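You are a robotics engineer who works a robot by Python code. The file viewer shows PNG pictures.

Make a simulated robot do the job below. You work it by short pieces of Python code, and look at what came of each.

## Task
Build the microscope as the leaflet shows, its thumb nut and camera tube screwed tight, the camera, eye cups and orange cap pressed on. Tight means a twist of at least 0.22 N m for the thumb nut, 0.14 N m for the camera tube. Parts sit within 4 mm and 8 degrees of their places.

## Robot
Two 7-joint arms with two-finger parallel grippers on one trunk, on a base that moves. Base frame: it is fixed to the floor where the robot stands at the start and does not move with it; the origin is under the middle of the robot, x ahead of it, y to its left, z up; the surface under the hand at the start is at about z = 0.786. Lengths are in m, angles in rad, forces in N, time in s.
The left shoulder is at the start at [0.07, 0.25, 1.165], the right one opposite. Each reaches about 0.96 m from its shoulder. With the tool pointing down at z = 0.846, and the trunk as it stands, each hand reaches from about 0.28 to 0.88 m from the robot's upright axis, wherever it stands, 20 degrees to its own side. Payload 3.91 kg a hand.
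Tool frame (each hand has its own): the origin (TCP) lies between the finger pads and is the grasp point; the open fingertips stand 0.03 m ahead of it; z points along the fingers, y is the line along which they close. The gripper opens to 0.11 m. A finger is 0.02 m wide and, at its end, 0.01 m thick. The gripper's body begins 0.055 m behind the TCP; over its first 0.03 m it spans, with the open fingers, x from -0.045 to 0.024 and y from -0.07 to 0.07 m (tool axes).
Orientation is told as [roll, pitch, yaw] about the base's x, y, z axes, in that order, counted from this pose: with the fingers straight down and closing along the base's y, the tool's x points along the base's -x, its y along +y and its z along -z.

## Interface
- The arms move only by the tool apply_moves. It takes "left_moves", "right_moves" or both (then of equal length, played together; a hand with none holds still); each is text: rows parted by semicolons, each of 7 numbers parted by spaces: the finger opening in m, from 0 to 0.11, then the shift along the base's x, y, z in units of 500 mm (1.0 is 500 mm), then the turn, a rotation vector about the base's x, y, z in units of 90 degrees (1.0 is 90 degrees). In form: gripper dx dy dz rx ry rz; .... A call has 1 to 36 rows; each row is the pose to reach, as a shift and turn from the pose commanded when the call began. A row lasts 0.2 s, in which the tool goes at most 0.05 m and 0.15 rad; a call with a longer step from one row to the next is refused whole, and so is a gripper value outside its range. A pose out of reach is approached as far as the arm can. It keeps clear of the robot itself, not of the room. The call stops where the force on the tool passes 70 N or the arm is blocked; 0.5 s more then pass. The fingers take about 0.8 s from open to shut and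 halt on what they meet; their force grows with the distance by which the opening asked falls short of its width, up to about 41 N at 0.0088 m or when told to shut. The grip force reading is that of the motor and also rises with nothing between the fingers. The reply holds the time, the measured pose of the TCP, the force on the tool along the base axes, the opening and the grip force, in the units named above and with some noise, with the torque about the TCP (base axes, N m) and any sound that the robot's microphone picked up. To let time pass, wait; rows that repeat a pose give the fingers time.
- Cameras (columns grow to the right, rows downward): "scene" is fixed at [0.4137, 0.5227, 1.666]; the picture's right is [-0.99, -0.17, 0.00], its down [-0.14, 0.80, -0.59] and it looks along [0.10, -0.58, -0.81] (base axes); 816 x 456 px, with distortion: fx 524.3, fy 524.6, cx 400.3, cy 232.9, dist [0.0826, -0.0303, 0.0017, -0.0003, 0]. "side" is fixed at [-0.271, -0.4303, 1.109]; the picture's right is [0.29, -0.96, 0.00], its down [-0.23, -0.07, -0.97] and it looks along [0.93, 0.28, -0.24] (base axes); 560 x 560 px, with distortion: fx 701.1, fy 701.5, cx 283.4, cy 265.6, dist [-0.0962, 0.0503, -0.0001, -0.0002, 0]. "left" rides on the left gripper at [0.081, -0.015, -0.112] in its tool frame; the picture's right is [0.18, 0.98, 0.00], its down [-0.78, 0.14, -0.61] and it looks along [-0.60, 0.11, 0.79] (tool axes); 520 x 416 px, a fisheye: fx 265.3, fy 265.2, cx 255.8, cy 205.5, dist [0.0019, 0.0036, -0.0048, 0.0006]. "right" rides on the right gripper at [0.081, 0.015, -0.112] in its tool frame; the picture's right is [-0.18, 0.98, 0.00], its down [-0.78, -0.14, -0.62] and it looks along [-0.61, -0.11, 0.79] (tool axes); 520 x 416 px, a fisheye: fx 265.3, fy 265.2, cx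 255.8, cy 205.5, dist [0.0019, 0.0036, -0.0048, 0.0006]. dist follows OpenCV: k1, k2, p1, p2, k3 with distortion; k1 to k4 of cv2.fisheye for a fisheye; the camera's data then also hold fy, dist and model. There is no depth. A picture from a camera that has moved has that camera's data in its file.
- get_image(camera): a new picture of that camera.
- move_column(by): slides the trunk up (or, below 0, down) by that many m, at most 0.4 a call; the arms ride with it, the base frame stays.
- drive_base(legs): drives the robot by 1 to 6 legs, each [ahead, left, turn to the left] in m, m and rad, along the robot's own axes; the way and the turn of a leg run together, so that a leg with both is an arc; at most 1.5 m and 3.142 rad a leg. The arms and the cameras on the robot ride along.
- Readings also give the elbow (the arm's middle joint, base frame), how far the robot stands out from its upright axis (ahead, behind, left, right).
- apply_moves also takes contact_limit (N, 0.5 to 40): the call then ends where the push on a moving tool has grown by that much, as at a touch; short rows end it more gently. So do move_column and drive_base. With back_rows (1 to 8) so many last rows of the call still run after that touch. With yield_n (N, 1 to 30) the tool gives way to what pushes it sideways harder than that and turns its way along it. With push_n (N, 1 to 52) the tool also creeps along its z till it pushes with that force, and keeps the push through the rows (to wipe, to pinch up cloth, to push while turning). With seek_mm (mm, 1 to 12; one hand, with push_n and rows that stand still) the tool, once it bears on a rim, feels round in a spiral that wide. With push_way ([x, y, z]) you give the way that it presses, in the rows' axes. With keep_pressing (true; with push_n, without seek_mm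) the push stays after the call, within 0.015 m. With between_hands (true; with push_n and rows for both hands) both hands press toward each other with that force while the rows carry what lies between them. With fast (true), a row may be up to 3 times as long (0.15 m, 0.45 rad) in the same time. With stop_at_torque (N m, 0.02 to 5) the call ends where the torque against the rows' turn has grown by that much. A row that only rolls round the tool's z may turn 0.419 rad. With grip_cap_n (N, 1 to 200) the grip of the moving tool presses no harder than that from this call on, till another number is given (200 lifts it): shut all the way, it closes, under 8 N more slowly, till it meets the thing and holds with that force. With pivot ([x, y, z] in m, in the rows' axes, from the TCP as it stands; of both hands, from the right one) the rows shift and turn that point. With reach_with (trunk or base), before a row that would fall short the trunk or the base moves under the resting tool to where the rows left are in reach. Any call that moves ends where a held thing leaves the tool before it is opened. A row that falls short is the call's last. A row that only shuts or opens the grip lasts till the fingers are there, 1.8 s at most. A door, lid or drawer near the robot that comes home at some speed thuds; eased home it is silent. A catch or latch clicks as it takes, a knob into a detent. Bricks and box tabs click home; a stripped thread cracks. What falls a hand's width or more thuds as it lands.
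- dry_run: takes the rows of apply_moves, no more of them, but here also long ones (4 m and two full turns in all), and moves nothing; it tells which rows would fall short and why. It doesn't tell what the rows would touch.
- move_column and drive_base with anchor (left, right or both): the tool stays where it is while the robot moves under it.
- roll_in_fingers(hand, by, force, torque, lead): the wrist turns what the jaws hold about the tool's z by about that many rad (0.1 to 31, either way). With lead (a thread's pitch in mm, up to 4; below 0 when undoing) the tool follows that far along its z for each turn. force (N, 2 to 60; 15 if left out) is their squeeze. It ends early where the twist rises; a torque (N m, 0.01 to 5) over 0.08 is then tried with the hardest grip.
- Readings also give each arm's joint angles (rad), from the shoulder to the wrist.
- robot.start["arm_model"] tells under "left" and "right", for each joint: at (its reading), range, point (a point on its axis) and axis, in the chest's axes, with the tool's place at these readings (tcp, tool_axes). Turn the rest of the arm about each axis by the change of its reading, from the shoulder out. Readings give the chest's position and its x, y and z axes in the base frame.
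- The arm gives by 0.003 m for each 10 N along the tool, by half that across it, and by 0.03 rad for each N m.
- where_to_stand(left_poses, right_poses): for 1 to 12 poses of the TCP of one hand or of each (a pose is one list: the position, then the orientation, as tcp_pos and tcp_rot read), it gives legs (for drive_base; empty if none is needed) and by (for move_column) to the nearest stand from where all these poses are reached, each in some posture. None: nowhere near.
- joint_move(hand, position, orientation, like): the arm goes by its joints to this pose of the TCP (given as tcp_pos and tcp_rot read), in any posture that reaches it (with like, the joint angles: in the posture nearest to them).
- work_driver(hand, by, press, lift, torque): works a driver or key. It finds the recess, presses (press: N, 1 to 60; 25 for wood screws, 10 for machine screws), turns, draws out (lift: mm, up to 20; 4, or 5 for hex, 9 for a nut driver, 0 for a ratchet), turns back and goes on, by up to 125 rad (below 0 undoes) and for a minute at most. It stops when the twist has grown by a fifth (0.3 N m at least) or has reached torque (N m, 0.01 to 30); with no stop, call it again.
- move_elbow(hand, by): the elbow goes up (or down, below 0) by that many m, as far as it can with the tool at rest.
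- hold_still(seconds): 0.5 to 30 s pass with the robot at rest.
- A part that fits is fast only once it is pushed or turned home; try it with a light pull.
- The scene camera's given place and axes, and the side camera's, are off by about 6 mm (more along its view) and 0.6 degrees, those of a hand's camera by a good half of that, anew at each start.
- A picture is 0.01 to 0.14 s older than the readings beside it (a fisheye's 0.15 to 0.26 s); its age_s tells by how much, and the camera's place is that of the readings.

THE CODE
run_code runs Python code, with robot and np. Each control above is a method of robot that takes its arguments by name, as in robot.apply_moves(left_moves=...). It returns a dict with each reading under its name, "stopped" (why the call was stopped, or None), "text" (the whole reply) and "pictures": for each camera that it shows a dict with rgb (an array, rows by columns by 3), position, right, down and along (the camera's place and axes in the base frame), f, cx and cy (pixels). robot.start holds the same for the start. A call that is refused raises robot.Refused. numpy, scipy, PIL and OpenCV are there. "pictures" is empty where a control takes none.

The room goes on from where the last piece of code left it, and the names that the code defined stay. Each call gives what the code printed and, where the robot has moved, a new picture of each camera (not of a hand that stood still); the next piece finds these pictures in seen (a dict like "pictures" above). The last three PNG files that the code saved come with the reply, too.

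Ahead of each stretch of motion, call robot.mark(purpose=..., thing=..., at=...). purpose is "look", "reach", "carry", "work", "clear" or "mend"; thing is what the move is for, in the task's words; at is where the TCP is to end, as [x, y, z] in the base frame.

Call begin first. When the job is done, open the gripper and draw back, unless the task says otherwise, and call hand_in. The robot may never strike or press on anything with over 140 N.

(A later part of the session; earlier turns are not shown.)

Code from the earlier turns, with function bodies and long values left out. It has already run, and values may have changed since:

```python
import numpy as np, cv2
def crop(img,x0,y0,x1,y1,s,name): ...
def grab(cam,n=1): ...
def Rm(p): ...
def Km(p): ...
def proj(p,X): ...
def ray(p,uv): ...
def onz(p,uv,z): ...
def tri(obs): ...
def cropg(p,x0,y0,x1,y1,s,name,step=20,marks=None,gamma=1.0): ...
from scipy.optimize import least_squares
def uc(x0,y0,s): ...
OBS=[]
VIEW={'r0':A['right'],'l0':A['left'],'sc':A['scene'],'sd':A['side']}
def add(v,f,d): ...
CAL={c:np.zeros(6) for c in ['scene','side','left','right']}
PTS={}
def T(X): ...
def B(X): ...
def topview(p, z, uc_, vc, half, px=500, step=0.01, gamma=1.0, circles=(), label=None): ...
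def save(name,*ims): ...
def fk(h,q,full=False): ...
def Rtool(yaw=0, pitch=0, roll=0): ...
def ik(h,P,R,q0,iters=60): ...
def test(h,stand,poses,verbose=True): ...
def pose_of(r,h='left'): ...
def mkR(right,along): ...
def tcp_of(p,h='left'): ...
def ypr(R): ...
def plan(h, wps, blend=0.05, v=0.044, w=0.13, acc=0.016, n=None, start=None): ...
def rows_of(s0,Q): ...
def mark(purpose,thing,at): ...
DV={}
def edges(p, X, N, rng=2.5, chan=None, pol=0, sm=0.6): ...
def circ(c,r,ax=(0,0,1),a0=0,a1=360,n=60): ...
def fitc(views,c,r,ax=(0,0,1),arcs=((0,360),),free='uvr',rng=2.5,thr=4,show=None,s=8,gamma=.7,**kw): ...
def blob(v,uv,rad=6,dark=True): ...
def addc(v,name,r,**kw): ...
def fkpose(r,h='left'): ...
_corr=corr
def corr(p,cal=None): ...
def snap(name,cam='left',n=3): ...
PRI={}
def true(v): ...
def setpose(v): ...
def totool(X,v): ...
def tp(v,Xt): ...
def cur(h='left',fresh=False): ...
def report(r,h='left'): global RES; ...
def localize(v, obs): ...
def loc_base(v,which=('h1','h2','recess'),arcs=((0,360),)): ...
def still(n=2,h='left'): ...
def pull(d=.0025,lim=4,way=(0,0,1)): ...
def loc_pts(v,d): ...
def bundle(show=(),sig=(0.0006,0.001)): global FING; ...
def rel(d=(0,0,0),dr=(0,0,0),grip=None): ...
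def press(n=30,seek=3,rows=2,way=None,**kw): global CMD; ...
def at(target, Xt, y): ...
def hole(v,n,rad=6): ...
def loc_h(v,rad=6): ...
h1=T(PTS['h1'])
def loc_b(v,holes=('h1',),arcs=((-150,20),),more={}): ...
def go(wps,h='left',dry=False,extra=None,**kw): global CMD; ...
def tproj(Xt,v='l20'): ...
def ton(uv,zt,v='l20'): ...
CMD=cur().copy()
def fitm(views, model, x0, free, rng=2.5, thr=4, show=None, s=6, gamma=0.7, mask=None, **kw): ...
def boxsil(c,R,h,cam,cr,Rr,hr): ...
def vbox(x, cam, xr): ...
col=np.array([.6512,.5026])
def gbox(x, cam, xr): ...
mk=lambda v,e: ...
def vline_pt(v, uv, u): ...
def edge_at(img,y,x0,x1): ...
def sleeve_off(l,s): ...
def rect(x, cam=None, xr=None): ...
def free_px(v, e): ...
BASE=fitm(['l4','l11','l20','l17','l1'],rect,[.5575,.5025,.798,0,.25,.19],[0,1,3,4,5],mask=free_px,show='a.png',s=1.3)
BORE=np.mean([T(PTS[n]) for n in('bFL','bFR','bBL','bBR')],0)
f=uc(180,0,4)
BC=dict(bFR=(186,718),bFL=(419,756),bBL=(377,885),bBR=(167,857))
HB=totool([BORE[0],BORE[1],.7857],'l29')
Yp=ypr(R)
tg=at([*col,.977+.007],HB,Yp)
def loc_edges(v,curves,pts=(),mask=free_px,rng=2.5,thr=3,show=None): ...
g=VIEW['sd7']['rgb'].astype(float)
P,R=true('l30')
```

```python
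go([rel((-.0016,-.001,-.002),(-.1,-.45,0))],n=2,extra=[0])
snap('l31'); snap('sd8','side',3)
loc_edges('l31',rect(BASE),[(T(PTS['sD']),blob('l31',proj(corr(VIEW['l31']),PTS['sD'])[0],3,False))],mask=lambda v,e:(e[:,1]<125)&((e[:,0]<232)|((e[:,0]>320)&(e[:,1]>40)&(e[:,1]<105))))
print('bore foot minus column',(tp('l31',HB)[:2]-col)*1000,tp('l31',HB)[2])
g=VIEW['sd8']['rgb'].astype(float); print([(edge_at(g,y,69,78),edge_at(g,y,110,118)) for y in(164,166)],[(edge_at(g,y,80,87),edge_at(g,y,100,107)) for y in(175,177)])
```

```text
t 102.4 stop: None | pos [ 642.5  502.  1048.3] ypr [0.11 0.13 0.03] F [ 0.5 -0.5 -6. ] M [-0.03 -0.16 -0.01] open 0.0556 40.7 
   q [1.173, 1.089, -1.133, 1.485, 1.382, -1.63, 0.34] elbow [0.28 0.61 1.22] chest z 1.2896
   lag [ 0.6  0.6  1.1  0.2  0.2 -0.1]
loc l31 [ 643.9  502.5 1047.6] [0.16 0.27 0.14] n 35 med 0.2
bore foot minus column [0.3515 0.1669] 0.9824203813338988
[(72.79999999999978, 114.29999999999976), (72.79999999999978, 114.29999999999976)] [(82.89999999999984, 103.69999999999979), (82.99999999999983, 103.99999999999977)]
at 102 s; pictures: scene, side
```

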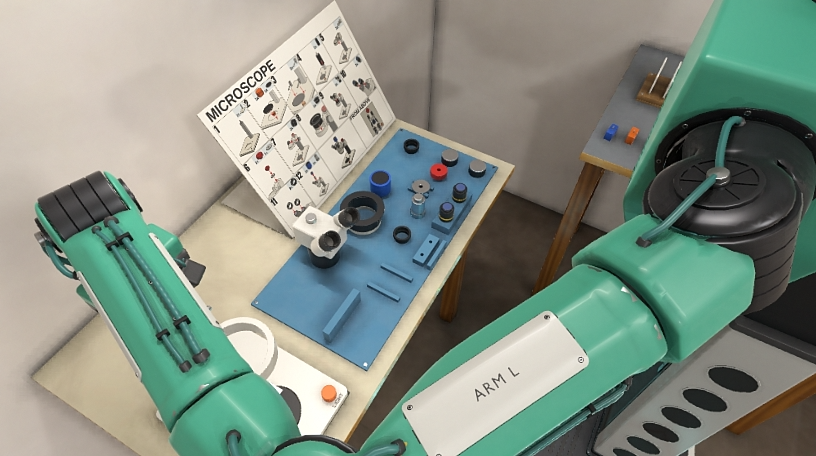

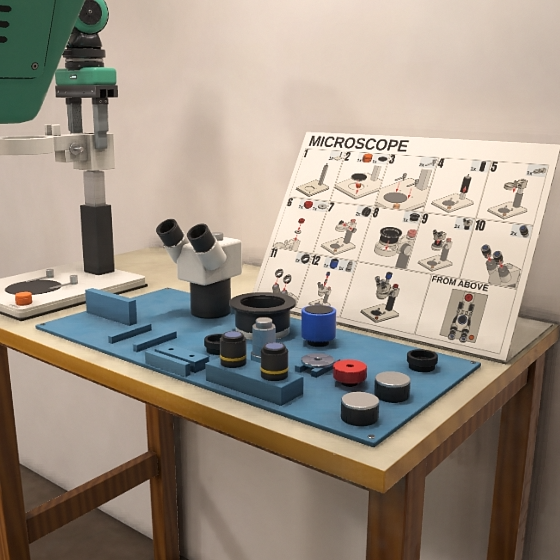

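```python
go([rel((0,0,-.012)),rel((0,0,-.069))],contact_limit=9,v=.005,blend=.002)
snap('l32'); snap('sd9','side',3)
cropg(VIEW['sd9'],0,120,140,260,7,'b.png',20)
```

```text
t 106.0 stop: stopped in row 14 (left hand): the force on the tool changed by as much as was asked; the commanded pose now lies on the row's line, as far along as the tool got | pos [641.9 503.  983. ] ypr [0.08 0.11 0.04] F [ 0.8  4.6 -4.2] M [ 0.08 -0.22 -0.05] open 0.0556 40.4 
   q [1.075, 1.066, -1.148, 1.449, 1.339, -1.52, 0.328] elbow [0.28 0.6  1.2 ] chest z 1.2903
   > stopped in row 14 (left hand): the force on the tool changed by as much as was asked; the commanded pose now lies on the row's line, as far along as the tool got
at 106 s; pictures: scene, left, side, b.png
```

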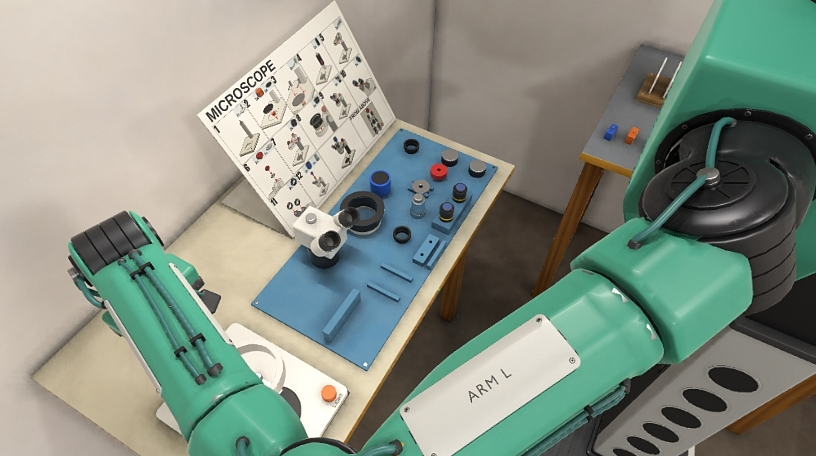

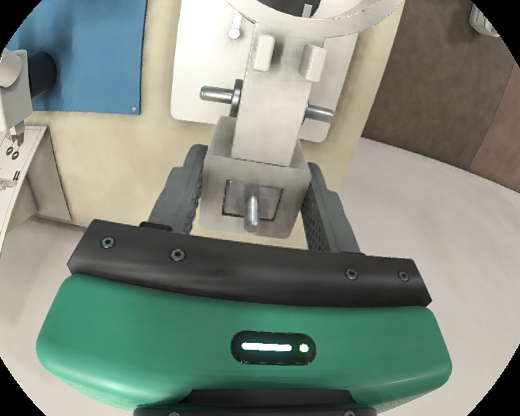

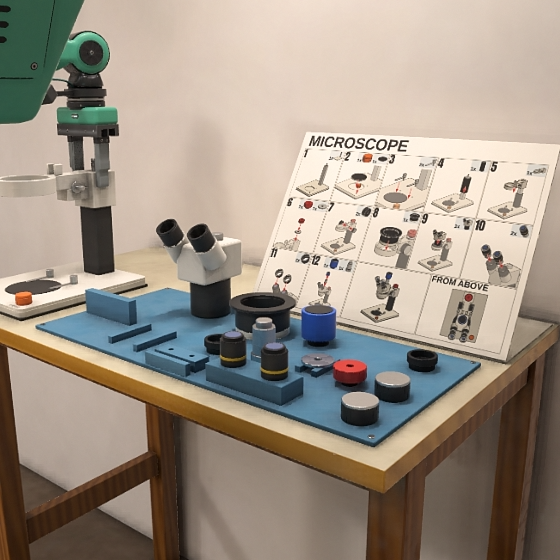

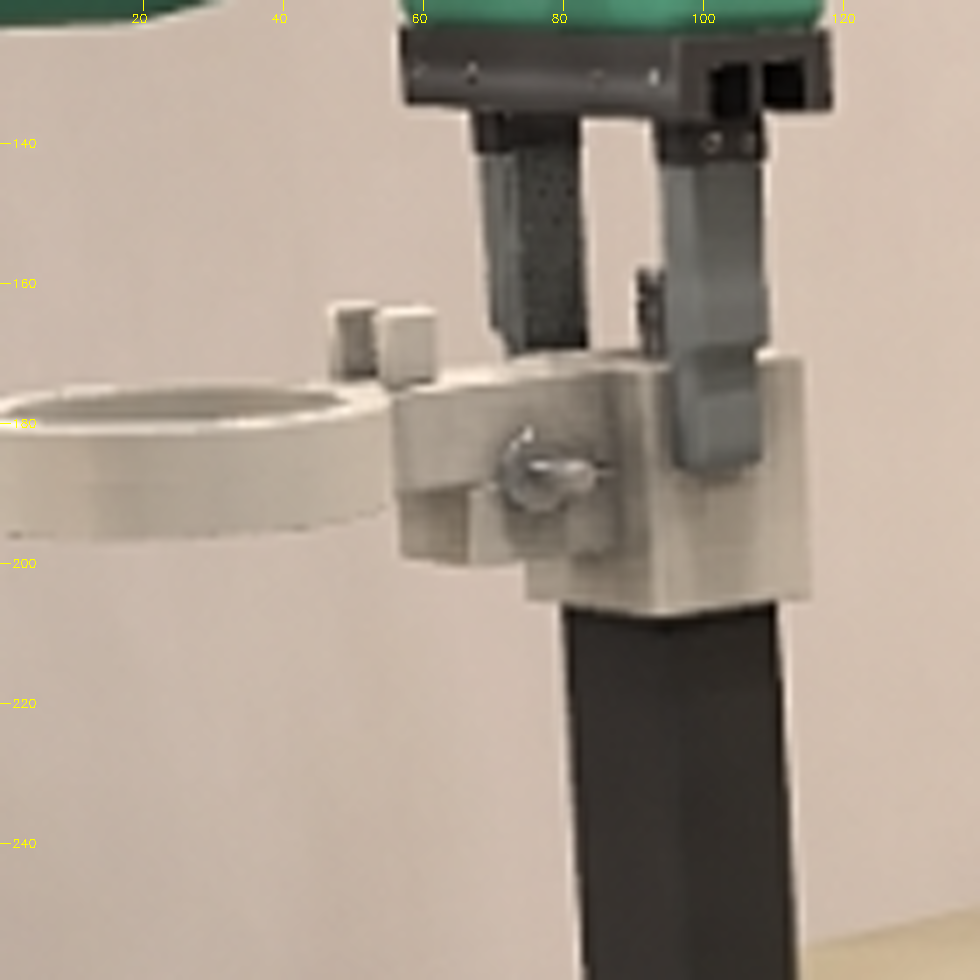

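```python
W=fitc([('l2',((-120,120),)),('l3',((-120,120),)),'sc'],T(PTS['washer']),.0196,free='uvzr')
fitc(['l3','l2'],W[:3],.0045,free='uvr',rng=2)
NUT=fitc(['l3','l2','l24','l23'],T(PTS['nut']),.0044,free='uvzr',rng=2)
save('a.png',topview(VIEW['l3'],W[2]-.003,.54,-.06,.065,640,.01),topview(VIEW['l2'],W[2]-.003,.54,-.06,.065,640,.01))
save('b.png',cropg(VIEW['sd9'],290,340,380,395,12,None,10),cropg(VIEW['l32'],215,165,295,245,8,None,10))
```

```text
circle [547.48 -46.79 797.7   19.51] n 167 med res 0.18
circle [547.57 -46.9  797.7    4.84] n 142 med res 0.12
circle [ 532.65 -101.81  807.45    4.33] n 288 med res 0.10
at 106 s; pictures: a.png, b.png
```

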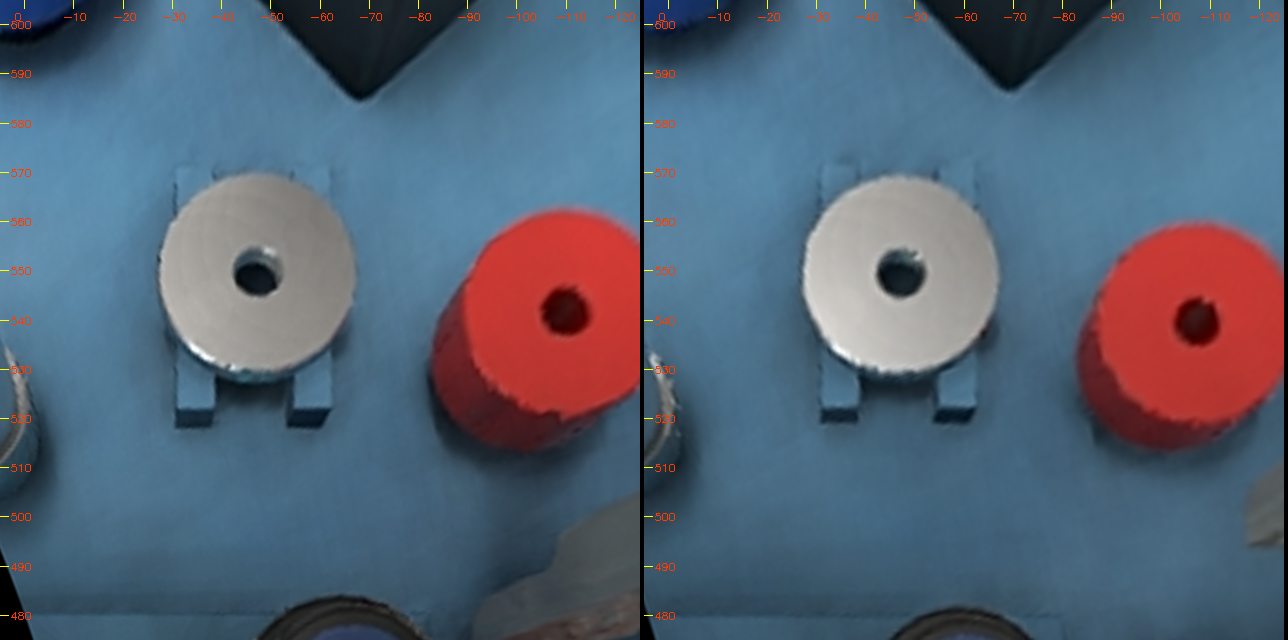

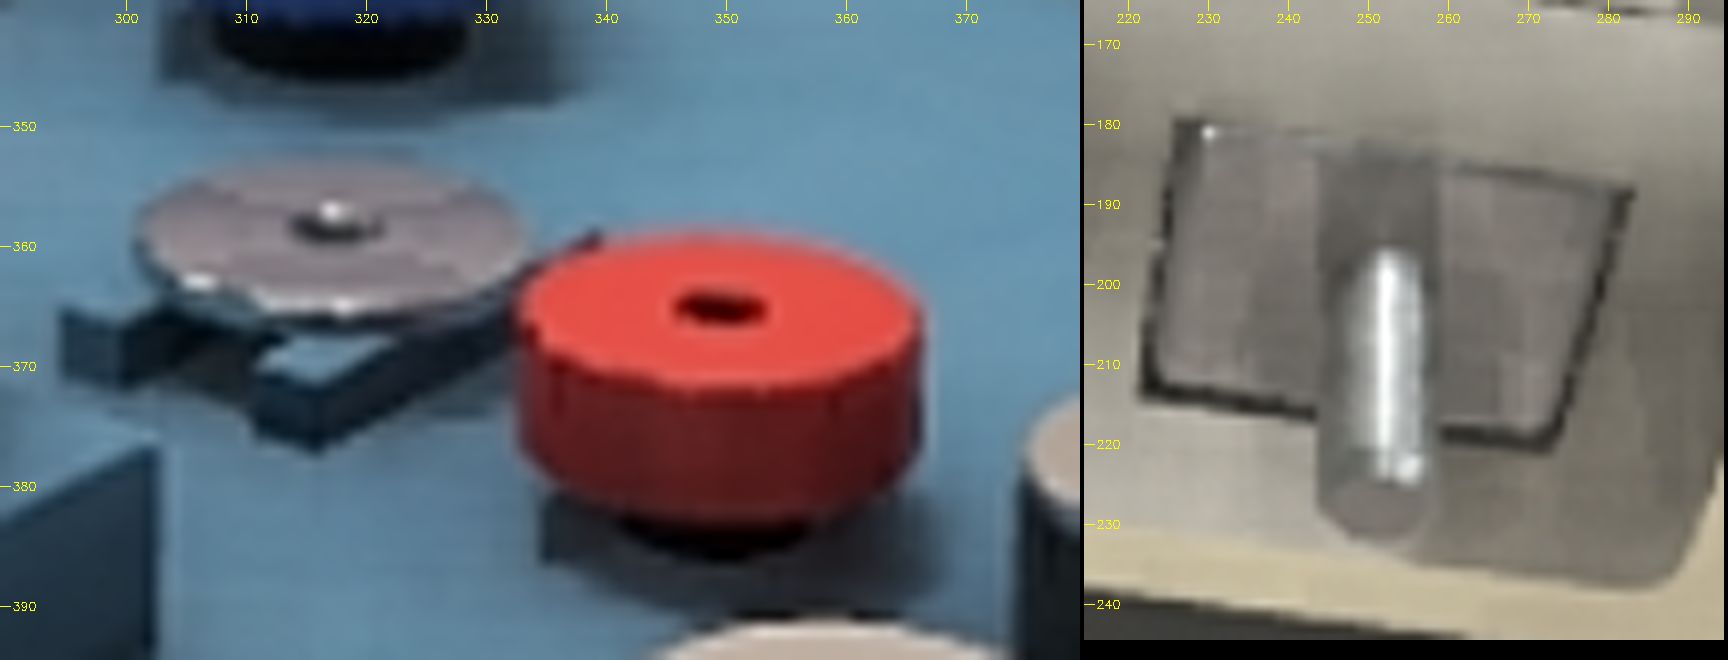

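```python
mark('clear','holder',[.642,.503,1.06])
go([rel((0,.0005,0),grip=.074)],n=1)
mark('reach','washer',[W[0],W[1],.8235])
go([[.641,.503,1.075,0,0,0,.074],[.56,.25,1.045,6,0,0,.06],[W[0],W[1]+.01,.95,13,0,0,.046],[W[0],W[1]+.0005,.88,13,0,0,.046],[W[0],W[1]+.0005,.845,13,0,0,.046]],blend=[.03,.1,.05,.01],acc=.012,extra=[.046])
snap('l33')
loc_pts('l33',dict(washer=dict(r=.0195,arcs=((-60,80),(120,260))),nut=dict(r=.0044)))
cropg(VIEW['l33'],100,40,380,240,5,'a.png',20)
```

```text
t 107.5 stop: None | pos [642.1 501.2 985. ] ypr [ 0.07  0.06 -0.04] F [-0.6 -0.3 -0.2] M [ 0.01 -0.03  0.02] open 0.0735 0.0 
   q [1.075, 1.066, -1.147, 1.449, 1.34, -1.52, 0.326] elbow [0.28 0.6  1.2 ] chest z 1.2899
   lag [ 0.2 -0.7  2.1  0.1  0.2 -0.2]
t 113.0 stop: None | pos [546.5 -47.8 845.3] ypr [12.98  0.07 -0.06] F [-1.3 -0.5  0.3] M [-0.    0.01 -0.01] open 0.0461 0.0 
   q [0.953, 0.157, -1.44, 1.484, 0.958, -1.534, 1.51] elbow [0.42 0.3  1.06] chest z 1.288
   lag [-1.  -1.5  0.3 -0.   0.1 -0.1]
circle [546.21 -46.91 797.73  19.87] n 56 med res 0.18
circle [ 531.59 -102.06  807.36    4.52] n 72 med res 0.20
loc l33 [547.6 -47.5 845.2] [12.99  0.1   0.  ] res [-0.2  0.1  0.1 -0. ]
at 113 s; pictures: scene, left, side, a.png
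```

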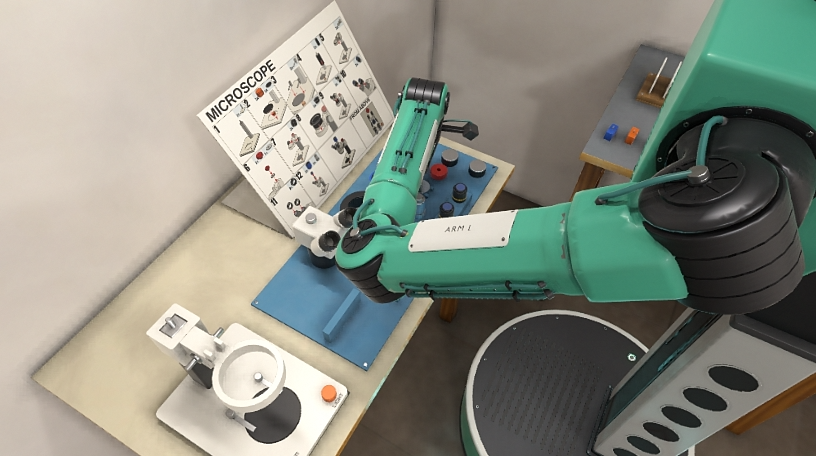

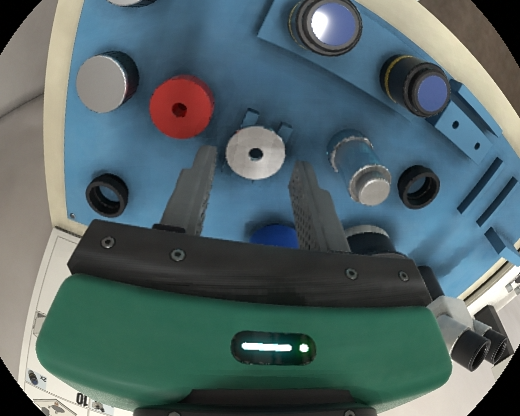

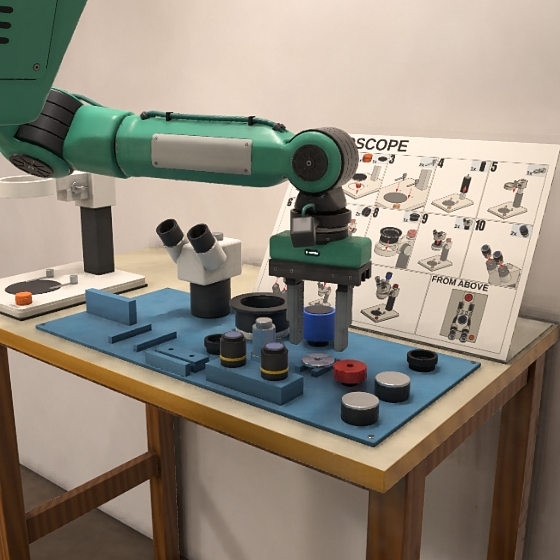

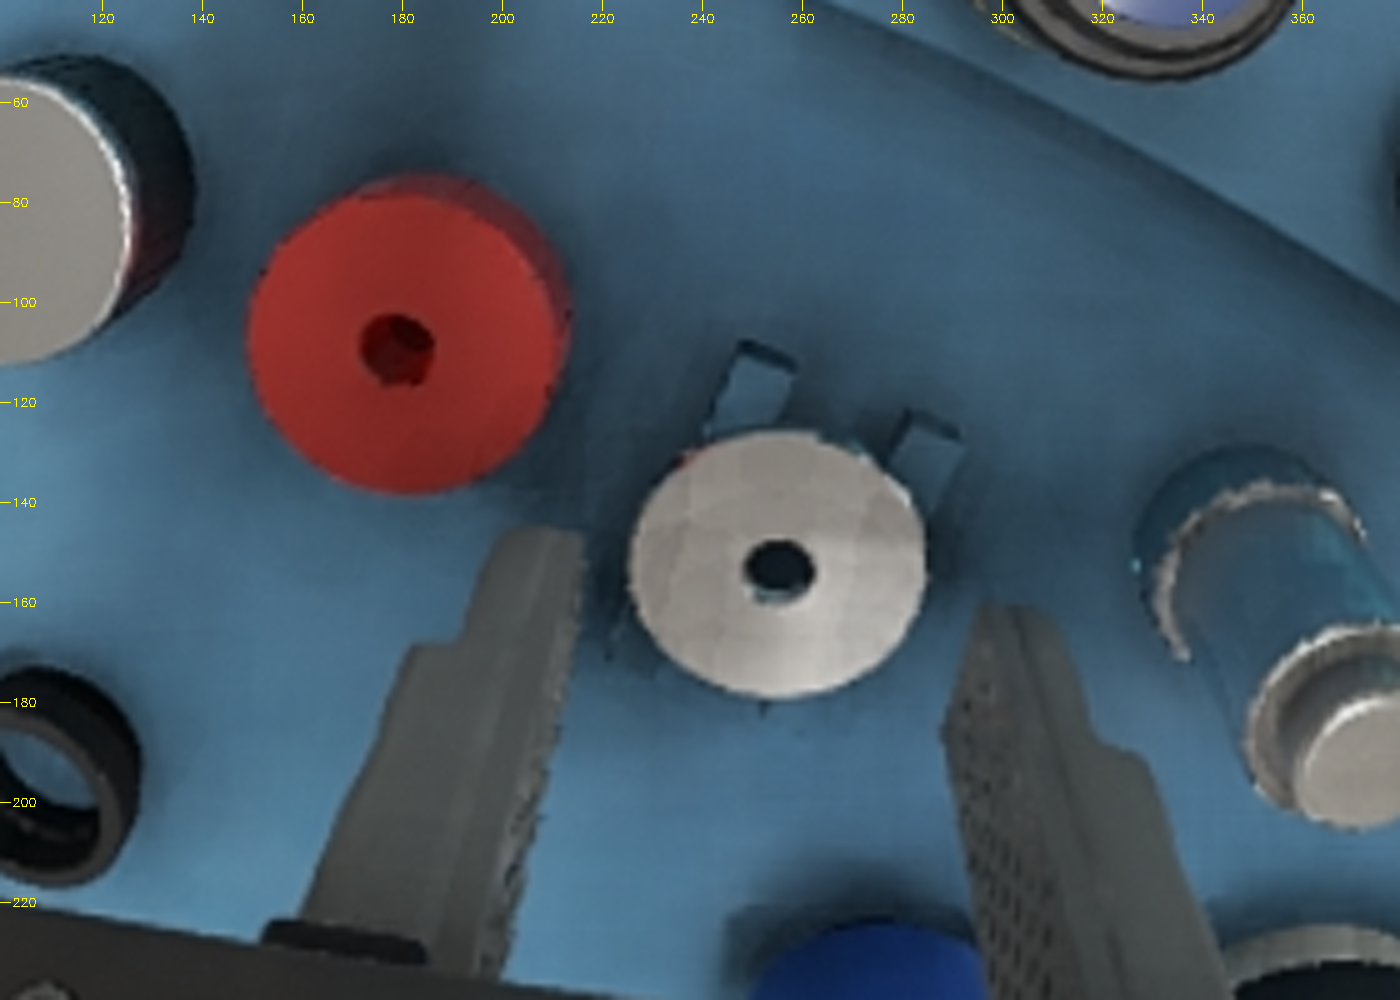

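```python
snap('sc10','scene',3)
go([rel((0,.0003,-.0213))],acc=.007,extra=[.046,0.0])
snap('l34'); loc_pts('l34',dict(nut=dict(r=.0044)))
x=fitc(['l34'],W[:3],.0197,arcs=((-45,70),(135,250)),show='b.png'); WT=totool(x,'l34'); print(WT*1000)
tg=at([*col,.999+.052],WT,(0,0,0))
mark('carry','washer',at([*col,.982],WT,(0,0,0)))
go([rel((0,0,.16)),[.60,.27,1.09,5,0,0],tg+[0,-.01,.02,0,0,0],tg],blend=[.07,.08,.02],acc=.012,extra=[0])
snap('l35')
cropg(VIEW['l35'],150,0,380,230,5,'a.png',20)
```

```text
t 114.4 stop: None | pos [548.7 -45.7 824. ] ypr [13.08  0.17  0.19] F [ 0.3 -0.3  0. ] M [-0.01 -0.    0.01] open 0.0377 40.7 
   q [0.93, 0.15, -1.452, 1.443, 0.935, -1.503, 1.492] elbow [0.42 0.3  1.05] chest z 1.288
   lag [1.2 0.3 0.3 0.1 0.2 0.2]
circle [ 533.01 -101.52  807.36    4.55] n 72 med res 0.20
loc l34 [548.4 -45.9 823.9] [13.08  0.27  0.27] res [-0. -0.]
circle [546.95 -46.2  797.7   19.88] n 46 med res 0.18
[ 1.5563 -0.0849 26.1732]
t 119.6 stop: None | pos [ 653.8  502.6 1077.8] ypr [ 0.15  0.32 -0.01] F [-1.1  0.1 -0.1] M [-0.01 -0.   -0.01] open 0.0377 41.1 
   q [1.246, 1.072, -1.15, 1.452, 1.398, -1.676, 0.33] elbow [0.3  0.6  1.23] chest z 1.289
   lag [ 1.  -0.1  0.7  0.2  0.3 -0. ]
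at 120 s; pictures: scene, left, side, b.png, a.png
```

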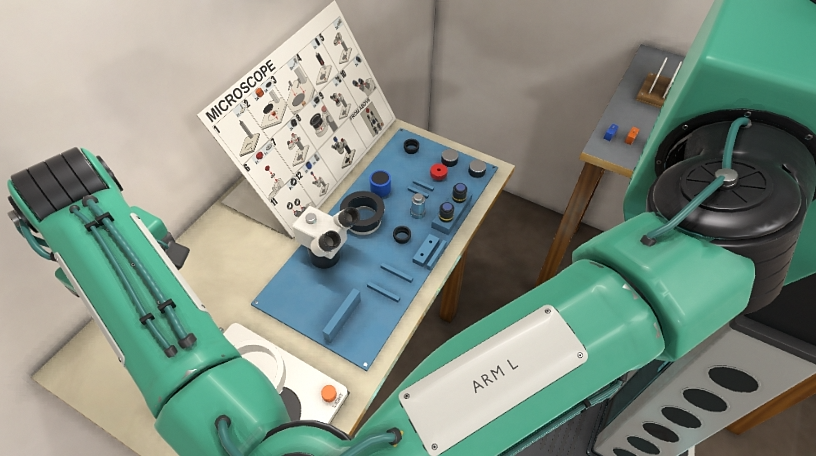

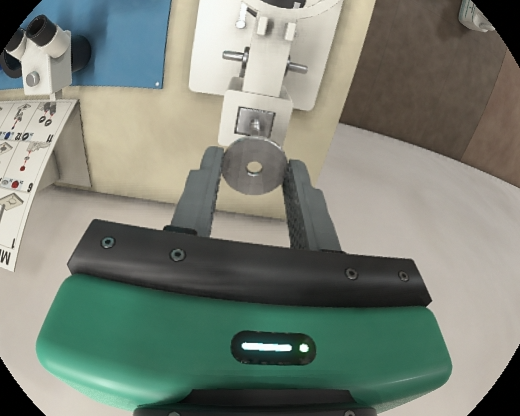

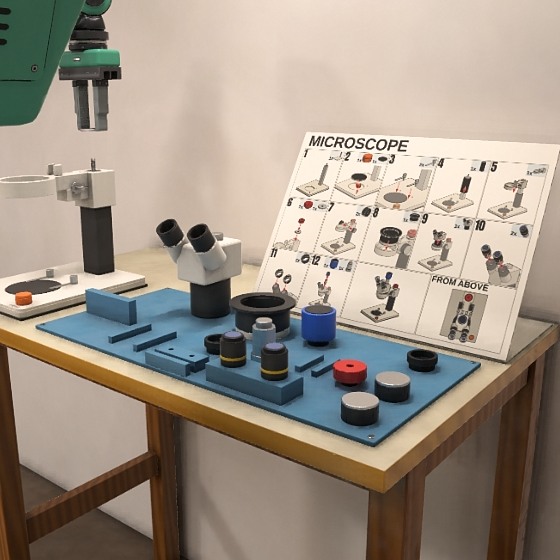

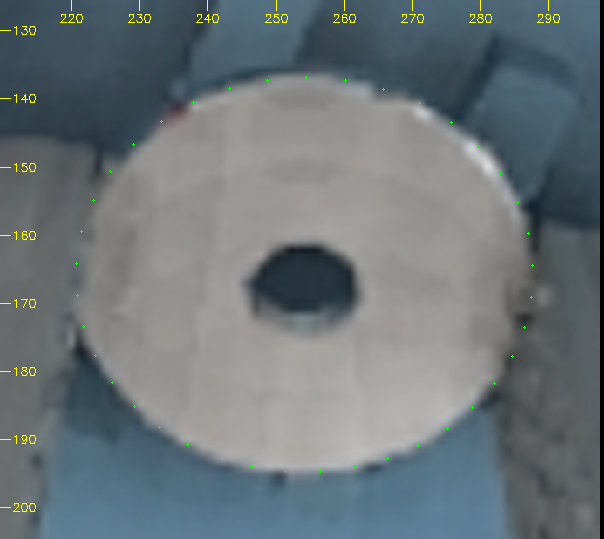

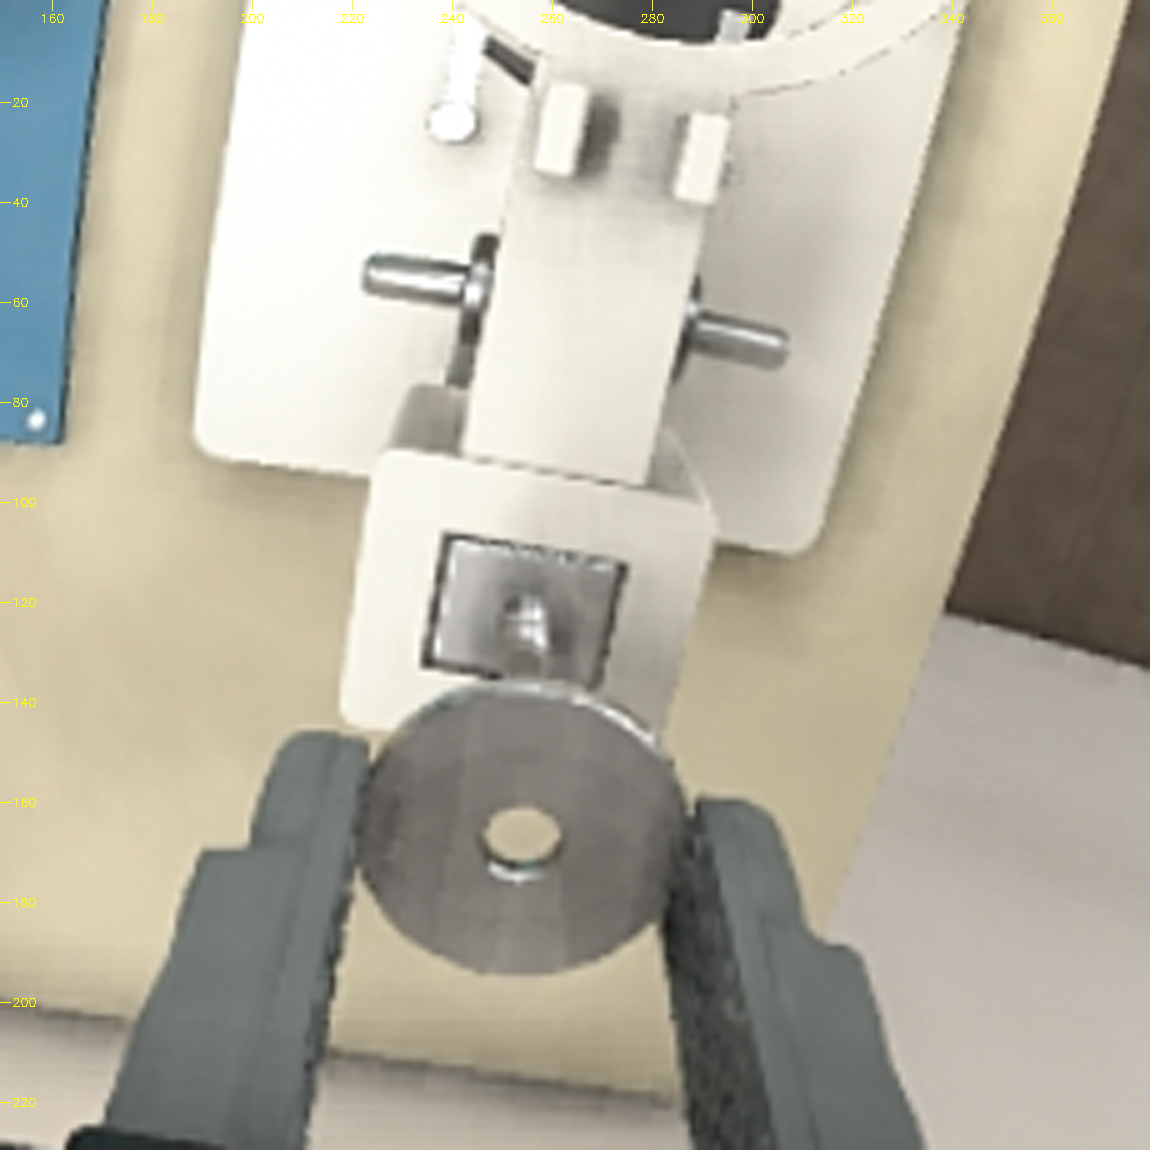

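```python
f=uc(150,0,5)
loc_edges('l35',rect(BASE),[(T(PTS['sD']),blob('l35',f(37,419),3,False)),(h1+[0,0,.0133],f(453,122))],mask=lambda v,e:(e[:,1]<113)&((e[:,0]<220)|(e[:,0]>296)))
q=corr(VIEW['l35']); bc=[T(onz(q,f(*a),.978)) for a in((444,532),(630,565),(421,666))]; print(bc,(bc[1]+bc[2])/2)
print('stud top',T(onz(q,f(529,662),.999)))
def cyl(c0,c1,r,cam,n=8):   # the two outline lines of a cylinder
    c0=np.array(c0);c1=np.array(c1); a=(c1-c0)/np.linalg.norm(c1-c0); d=cam-c0; d=d-a*(d@a); D=np.linalg.norm(d); d/=D; s=np.cross(a,d); k=r/D; out=[]
    for sg in(-1,1):
        N=k*d+sg*np.sqrt(1-k*k)*s; out.append((c0+np.linspace(0,1,n)[:,None]*(c1-c0)+r*N,np.tile(N,(n,1))))
    return out
def seg(a,b,N,n=10): a=np.array(a);b=np.array(b); return (a+np.linspace(0,1,n)[:,None]*(b-a),np.tile(np.array(N,float),(n,1)))
def pins(x,cam,xr=None): # uR,zR,uL,zL,r,vmid
    return cyl([x[0],x[5]-.021,x[1]],[x[0],x[5]-.032,x[1]],x[4],cam)+cyl([x[2],x[5]+.024,x[3]],[x[2],x[5]+.032,x[3]],x[4],cam)
PIN=fitm(['l35'],pins,[.6012,.958,.6012,.958,.004,.5026],[0,2,4])
def armtop(x,cam=None,xr=None): # vR,vL,ufront of block,z
    return [seg([.59,x[0],x[3]],[.622,x[0],x[3]],[0,-1,0]),seg([.59,x[1],x[3]],[.622,x[1],x[3]],[0,1,0]),seg([x[2],.490,x[3]],[x[2],.515,x[3]],[1,0,0])]
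ARM=fitm(['l35'],armtop,[.4876,.5176,.639,.978],[0,1],show='b.png')
LUG=[T(onz(q,f(*a),.996)) for a in((563,130),(701,158))]; print(LUG)
x=fitc(['l35'],tp('l35',WT),.0199,arcs=((-60,60),(135,230))); WT=totool(x,'l35'); print(WT*1000)
tg=at([*col,.999+.0085],WT,(0,0,0))
go([tg],acc=.008,extra=[0])
snap('l36')
cropg(VIEW['l36'],150,0,380,230,5,'a.png',20)
```

```text
loc l35 [ 653.5  503.1 1076.9] [0.19 0.33 0.01] n 42 med 0.11
[array([0.6389, 0.4875, 0.978 ]), array([0.6389, 0.5182, 0.978 ]), array([0.6631, 0.4875, 0.978 ])] [0.651  0.5028 0.978 ]
stud top [0.6506 0.5036 0.999 ]
code59:9: RuntimeWarning: invalid value encountered in sqrt
  N=k*d+sg*np.sqrt(1-k*k)*s; out.append((c0+np.linspace(0,1,n)[:,None]*(c1-c0)+r*N,np.tile(N,(n,1))))
model [600.96 958.   600.78 958.     3.83 502.6 ] n 26 med res 0.10
model [487.68 517.35 639.   978.  ] n 30 med res 0.30
[array([0.5719, 0.4932, 0.996 ]), array([0.5717, 0.5121, 0.996 ])]
circle [ 651.74  502.61 1050.71   20.21] n 40 med res 0.16
[ 1.8786 -0.4516 26.1713]
t 121.0 stop: None | pos [ 653.3  502.3 1034.3] ypr [0.14 0.34 0.01] F [-0.2  0.2 -0.8] M [-0.05 -0.02 -0.01] open 0.0377 40.8 
   q [1.18, 1.065, -1.161, 1.438, 1.375, -1.6, 0.325] elbow [0.29 0.6  1.22] chest z 1.289
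   lag [ 0.2 -0.8  0.7  0.1  0.3  0. ]
at 121 s; pictures: scene, left, side, b.png, a.png
```

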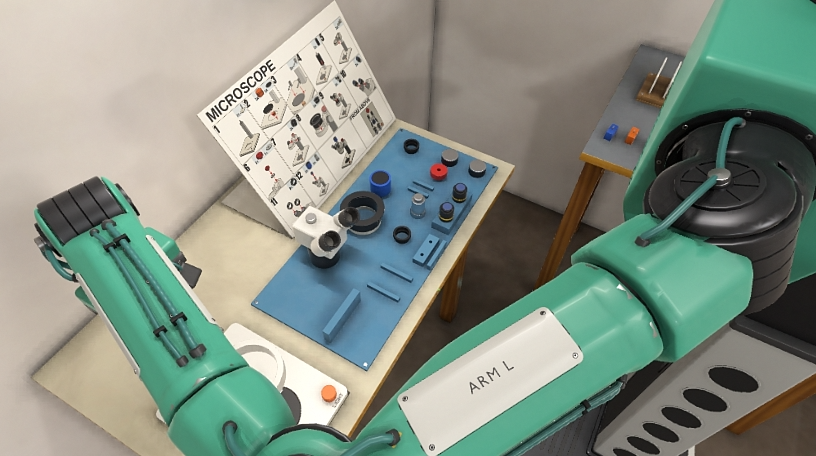

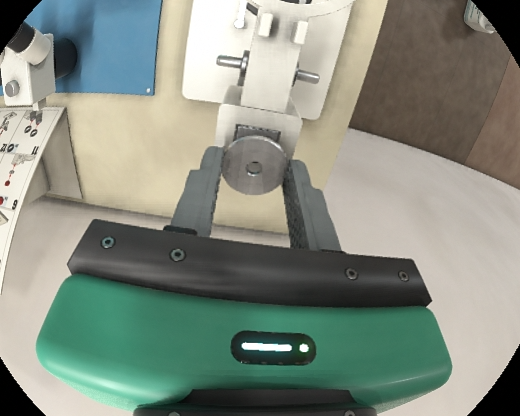

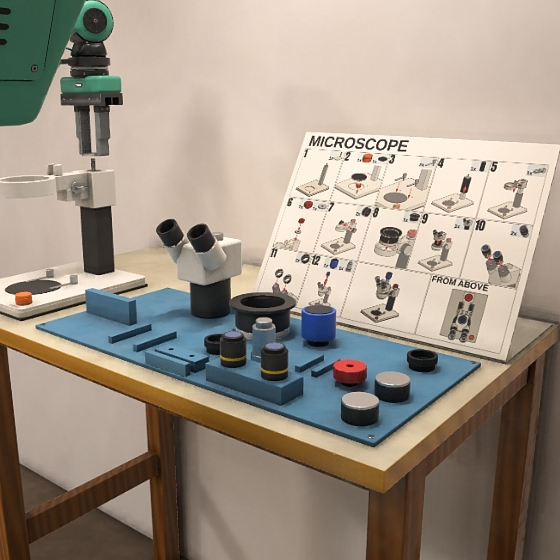

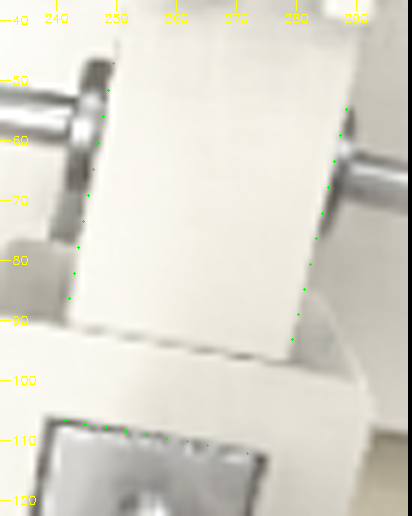

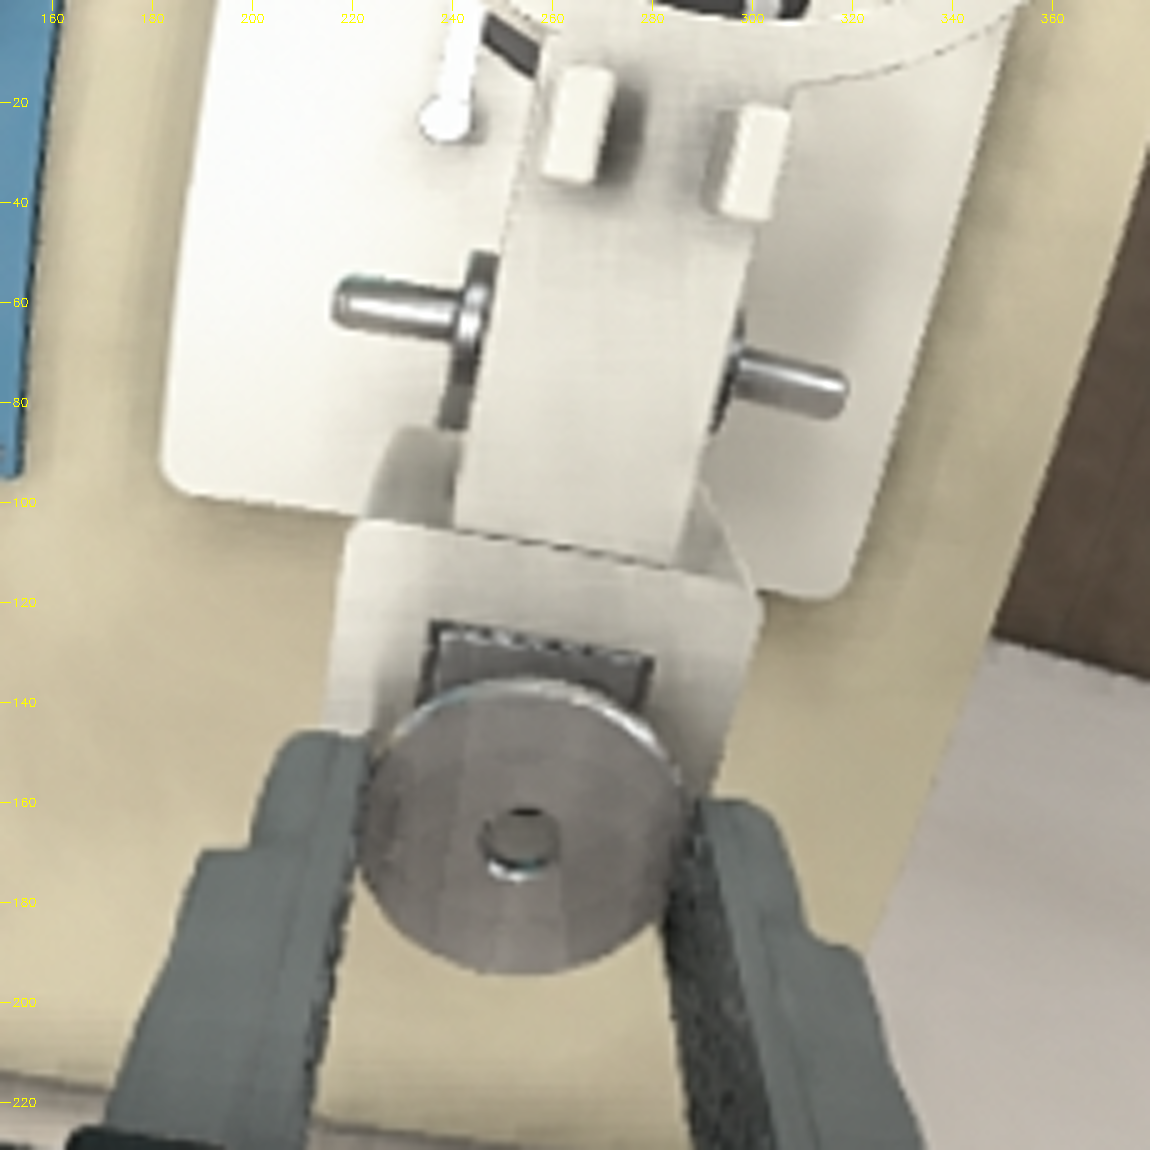

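```python
def loc_hold(v,extra=()):
    cam=T(corr(VIEW[v])['position'])
    loc_edges(v,rect(BASE)+pins(PIN,cam)+armtop(ARM)[:2]+list(extra),[(T(PTS['sD']),blob(v,proj(corr(VIEW[v]),PTS['sD'])[0],3,False))],mask=lambda v_,e:(e[:,1]<128)&free_px(v_,e))
loc_hold('l36')
q=corr(VIEW['l36']); print([T(onz(q,f(*a),.978)) for a in((430,620),(656,657))])
x=fitc(['l36'],tp('l36',WT),.0048,arcs=((-60,60),(130,230)),rng=1.5); print(totool(x,'l36')*1000)
print('washer minus stud',(tp('l36',WT)[:2]-col)*1000,CMD)
```

```text
loc l36 [ 653.8  502.5 1034.8] [0.18 0.39 0.01] n 107 med 0.11
[array([0.6388, 0.4873, 0.978 ]), array([0.6384, 0.5179, 0.978 ])]
circle [ 652.41  502.48 1008.65    4.5 ] n 44 med res 0.11
[ 1.6114 -0.0109 26.1763]
washer minus stud [ 0.9452 -0.5643] [0.6531 0.5031 1.0337 0.     0.     0.    ]
at 121 s; pictures: none, as the robot has not moved
```

```python
go([rel((-.0008,0,-.002)),rel((-.0008,0,-.028))],contact_limit=4,v=.005,blend=.001)
snap('l37'); loc_hold('l37')
cropg(VIEW['l37'],190,100,330,230,6,'a.png',20)
```

```text
t 122.1 stop: stopped in row 3 (left hand): the force on the tool changed by as much as was asked; the commanded pose now lies on the row's line, as far along as the tool got | pos [ 651.9  502.3 1029.4] ypr [ 0.17  0.34 -0.02] F [-1.3 -0.  -0.7] M [0.02 0.02 0.01] open 0.0377 41.0 
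   q [1.169, 1.063, -1.161, 1.438, 1.372, -1.592, 0.323] elbow [0.29 0.6  1.21] chest z 1.2889
   > stopped in row 3 (left hand): the force on the tool changed by as much as was asked; the commanded pose now lies on the row's line, as far along as the tool got
loc l37 [ 652.9  503.  1028.6] [ 0.23  0.34 -0.02] n 96 med 0.12
at 122 s; pictures: scene, left, side, a.png
```

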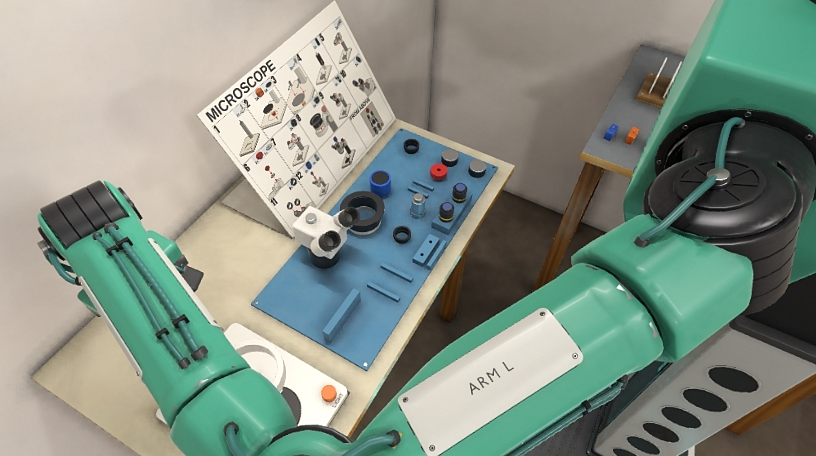

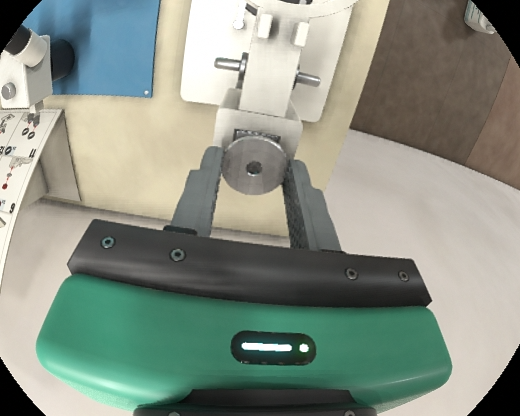

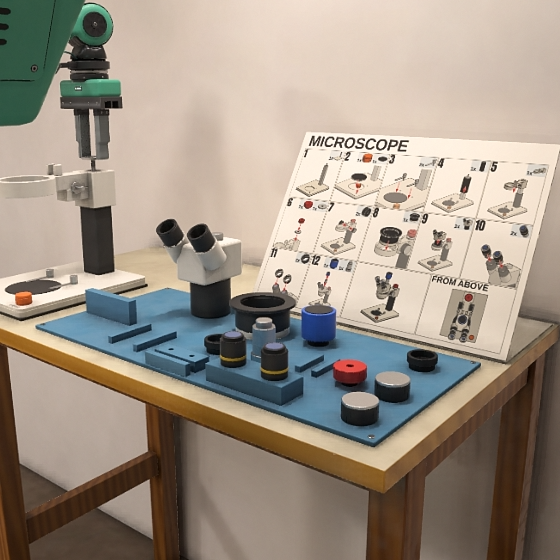

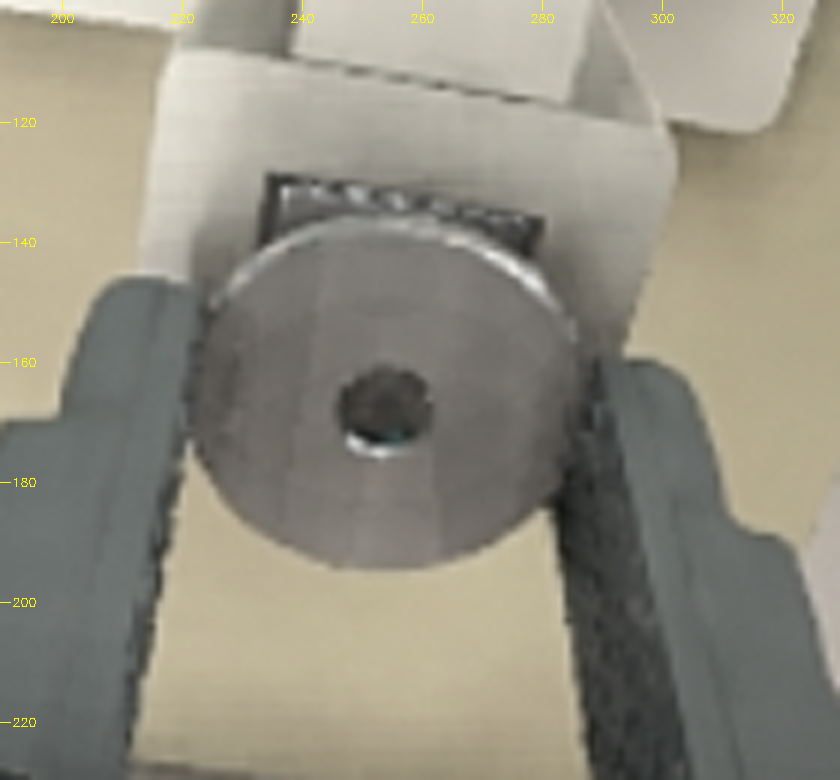

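```python
go([rel((-.0007,-.0002,.0003)),rel((-.0007,-.0002,-.023))],contact_limit=6,v=.005,blend=.0002,acc=.001)
snap('l38'); loc_hold('l38')
cropg(VIEW['l38'],190,100,330,230,6,'a.png',20)
```

```text
t 124.4 stop: None | pos [ 652.7  502.7 1009.1] ypr [0.19 0.53 0.1 ] F [-0.6 -0.2  3.4] M [ 0.06 -0.07  0.01] open 0.0377 41.4 
   q [1.136, 1.058, -1.164, 1.428, 1.358, -1.553, 0.319] elbow [0.29 0.6  1.21] chest z 1.2882
   lag [ 1.1 -0.2  2.7  0.2  0.5  0.1]
loc l38 [ 652.9  502.7 1008.6] [0.2  0.55 0.07] n 96 med 0.16
at 124 s; pictures: scene, left, side, a.png
```

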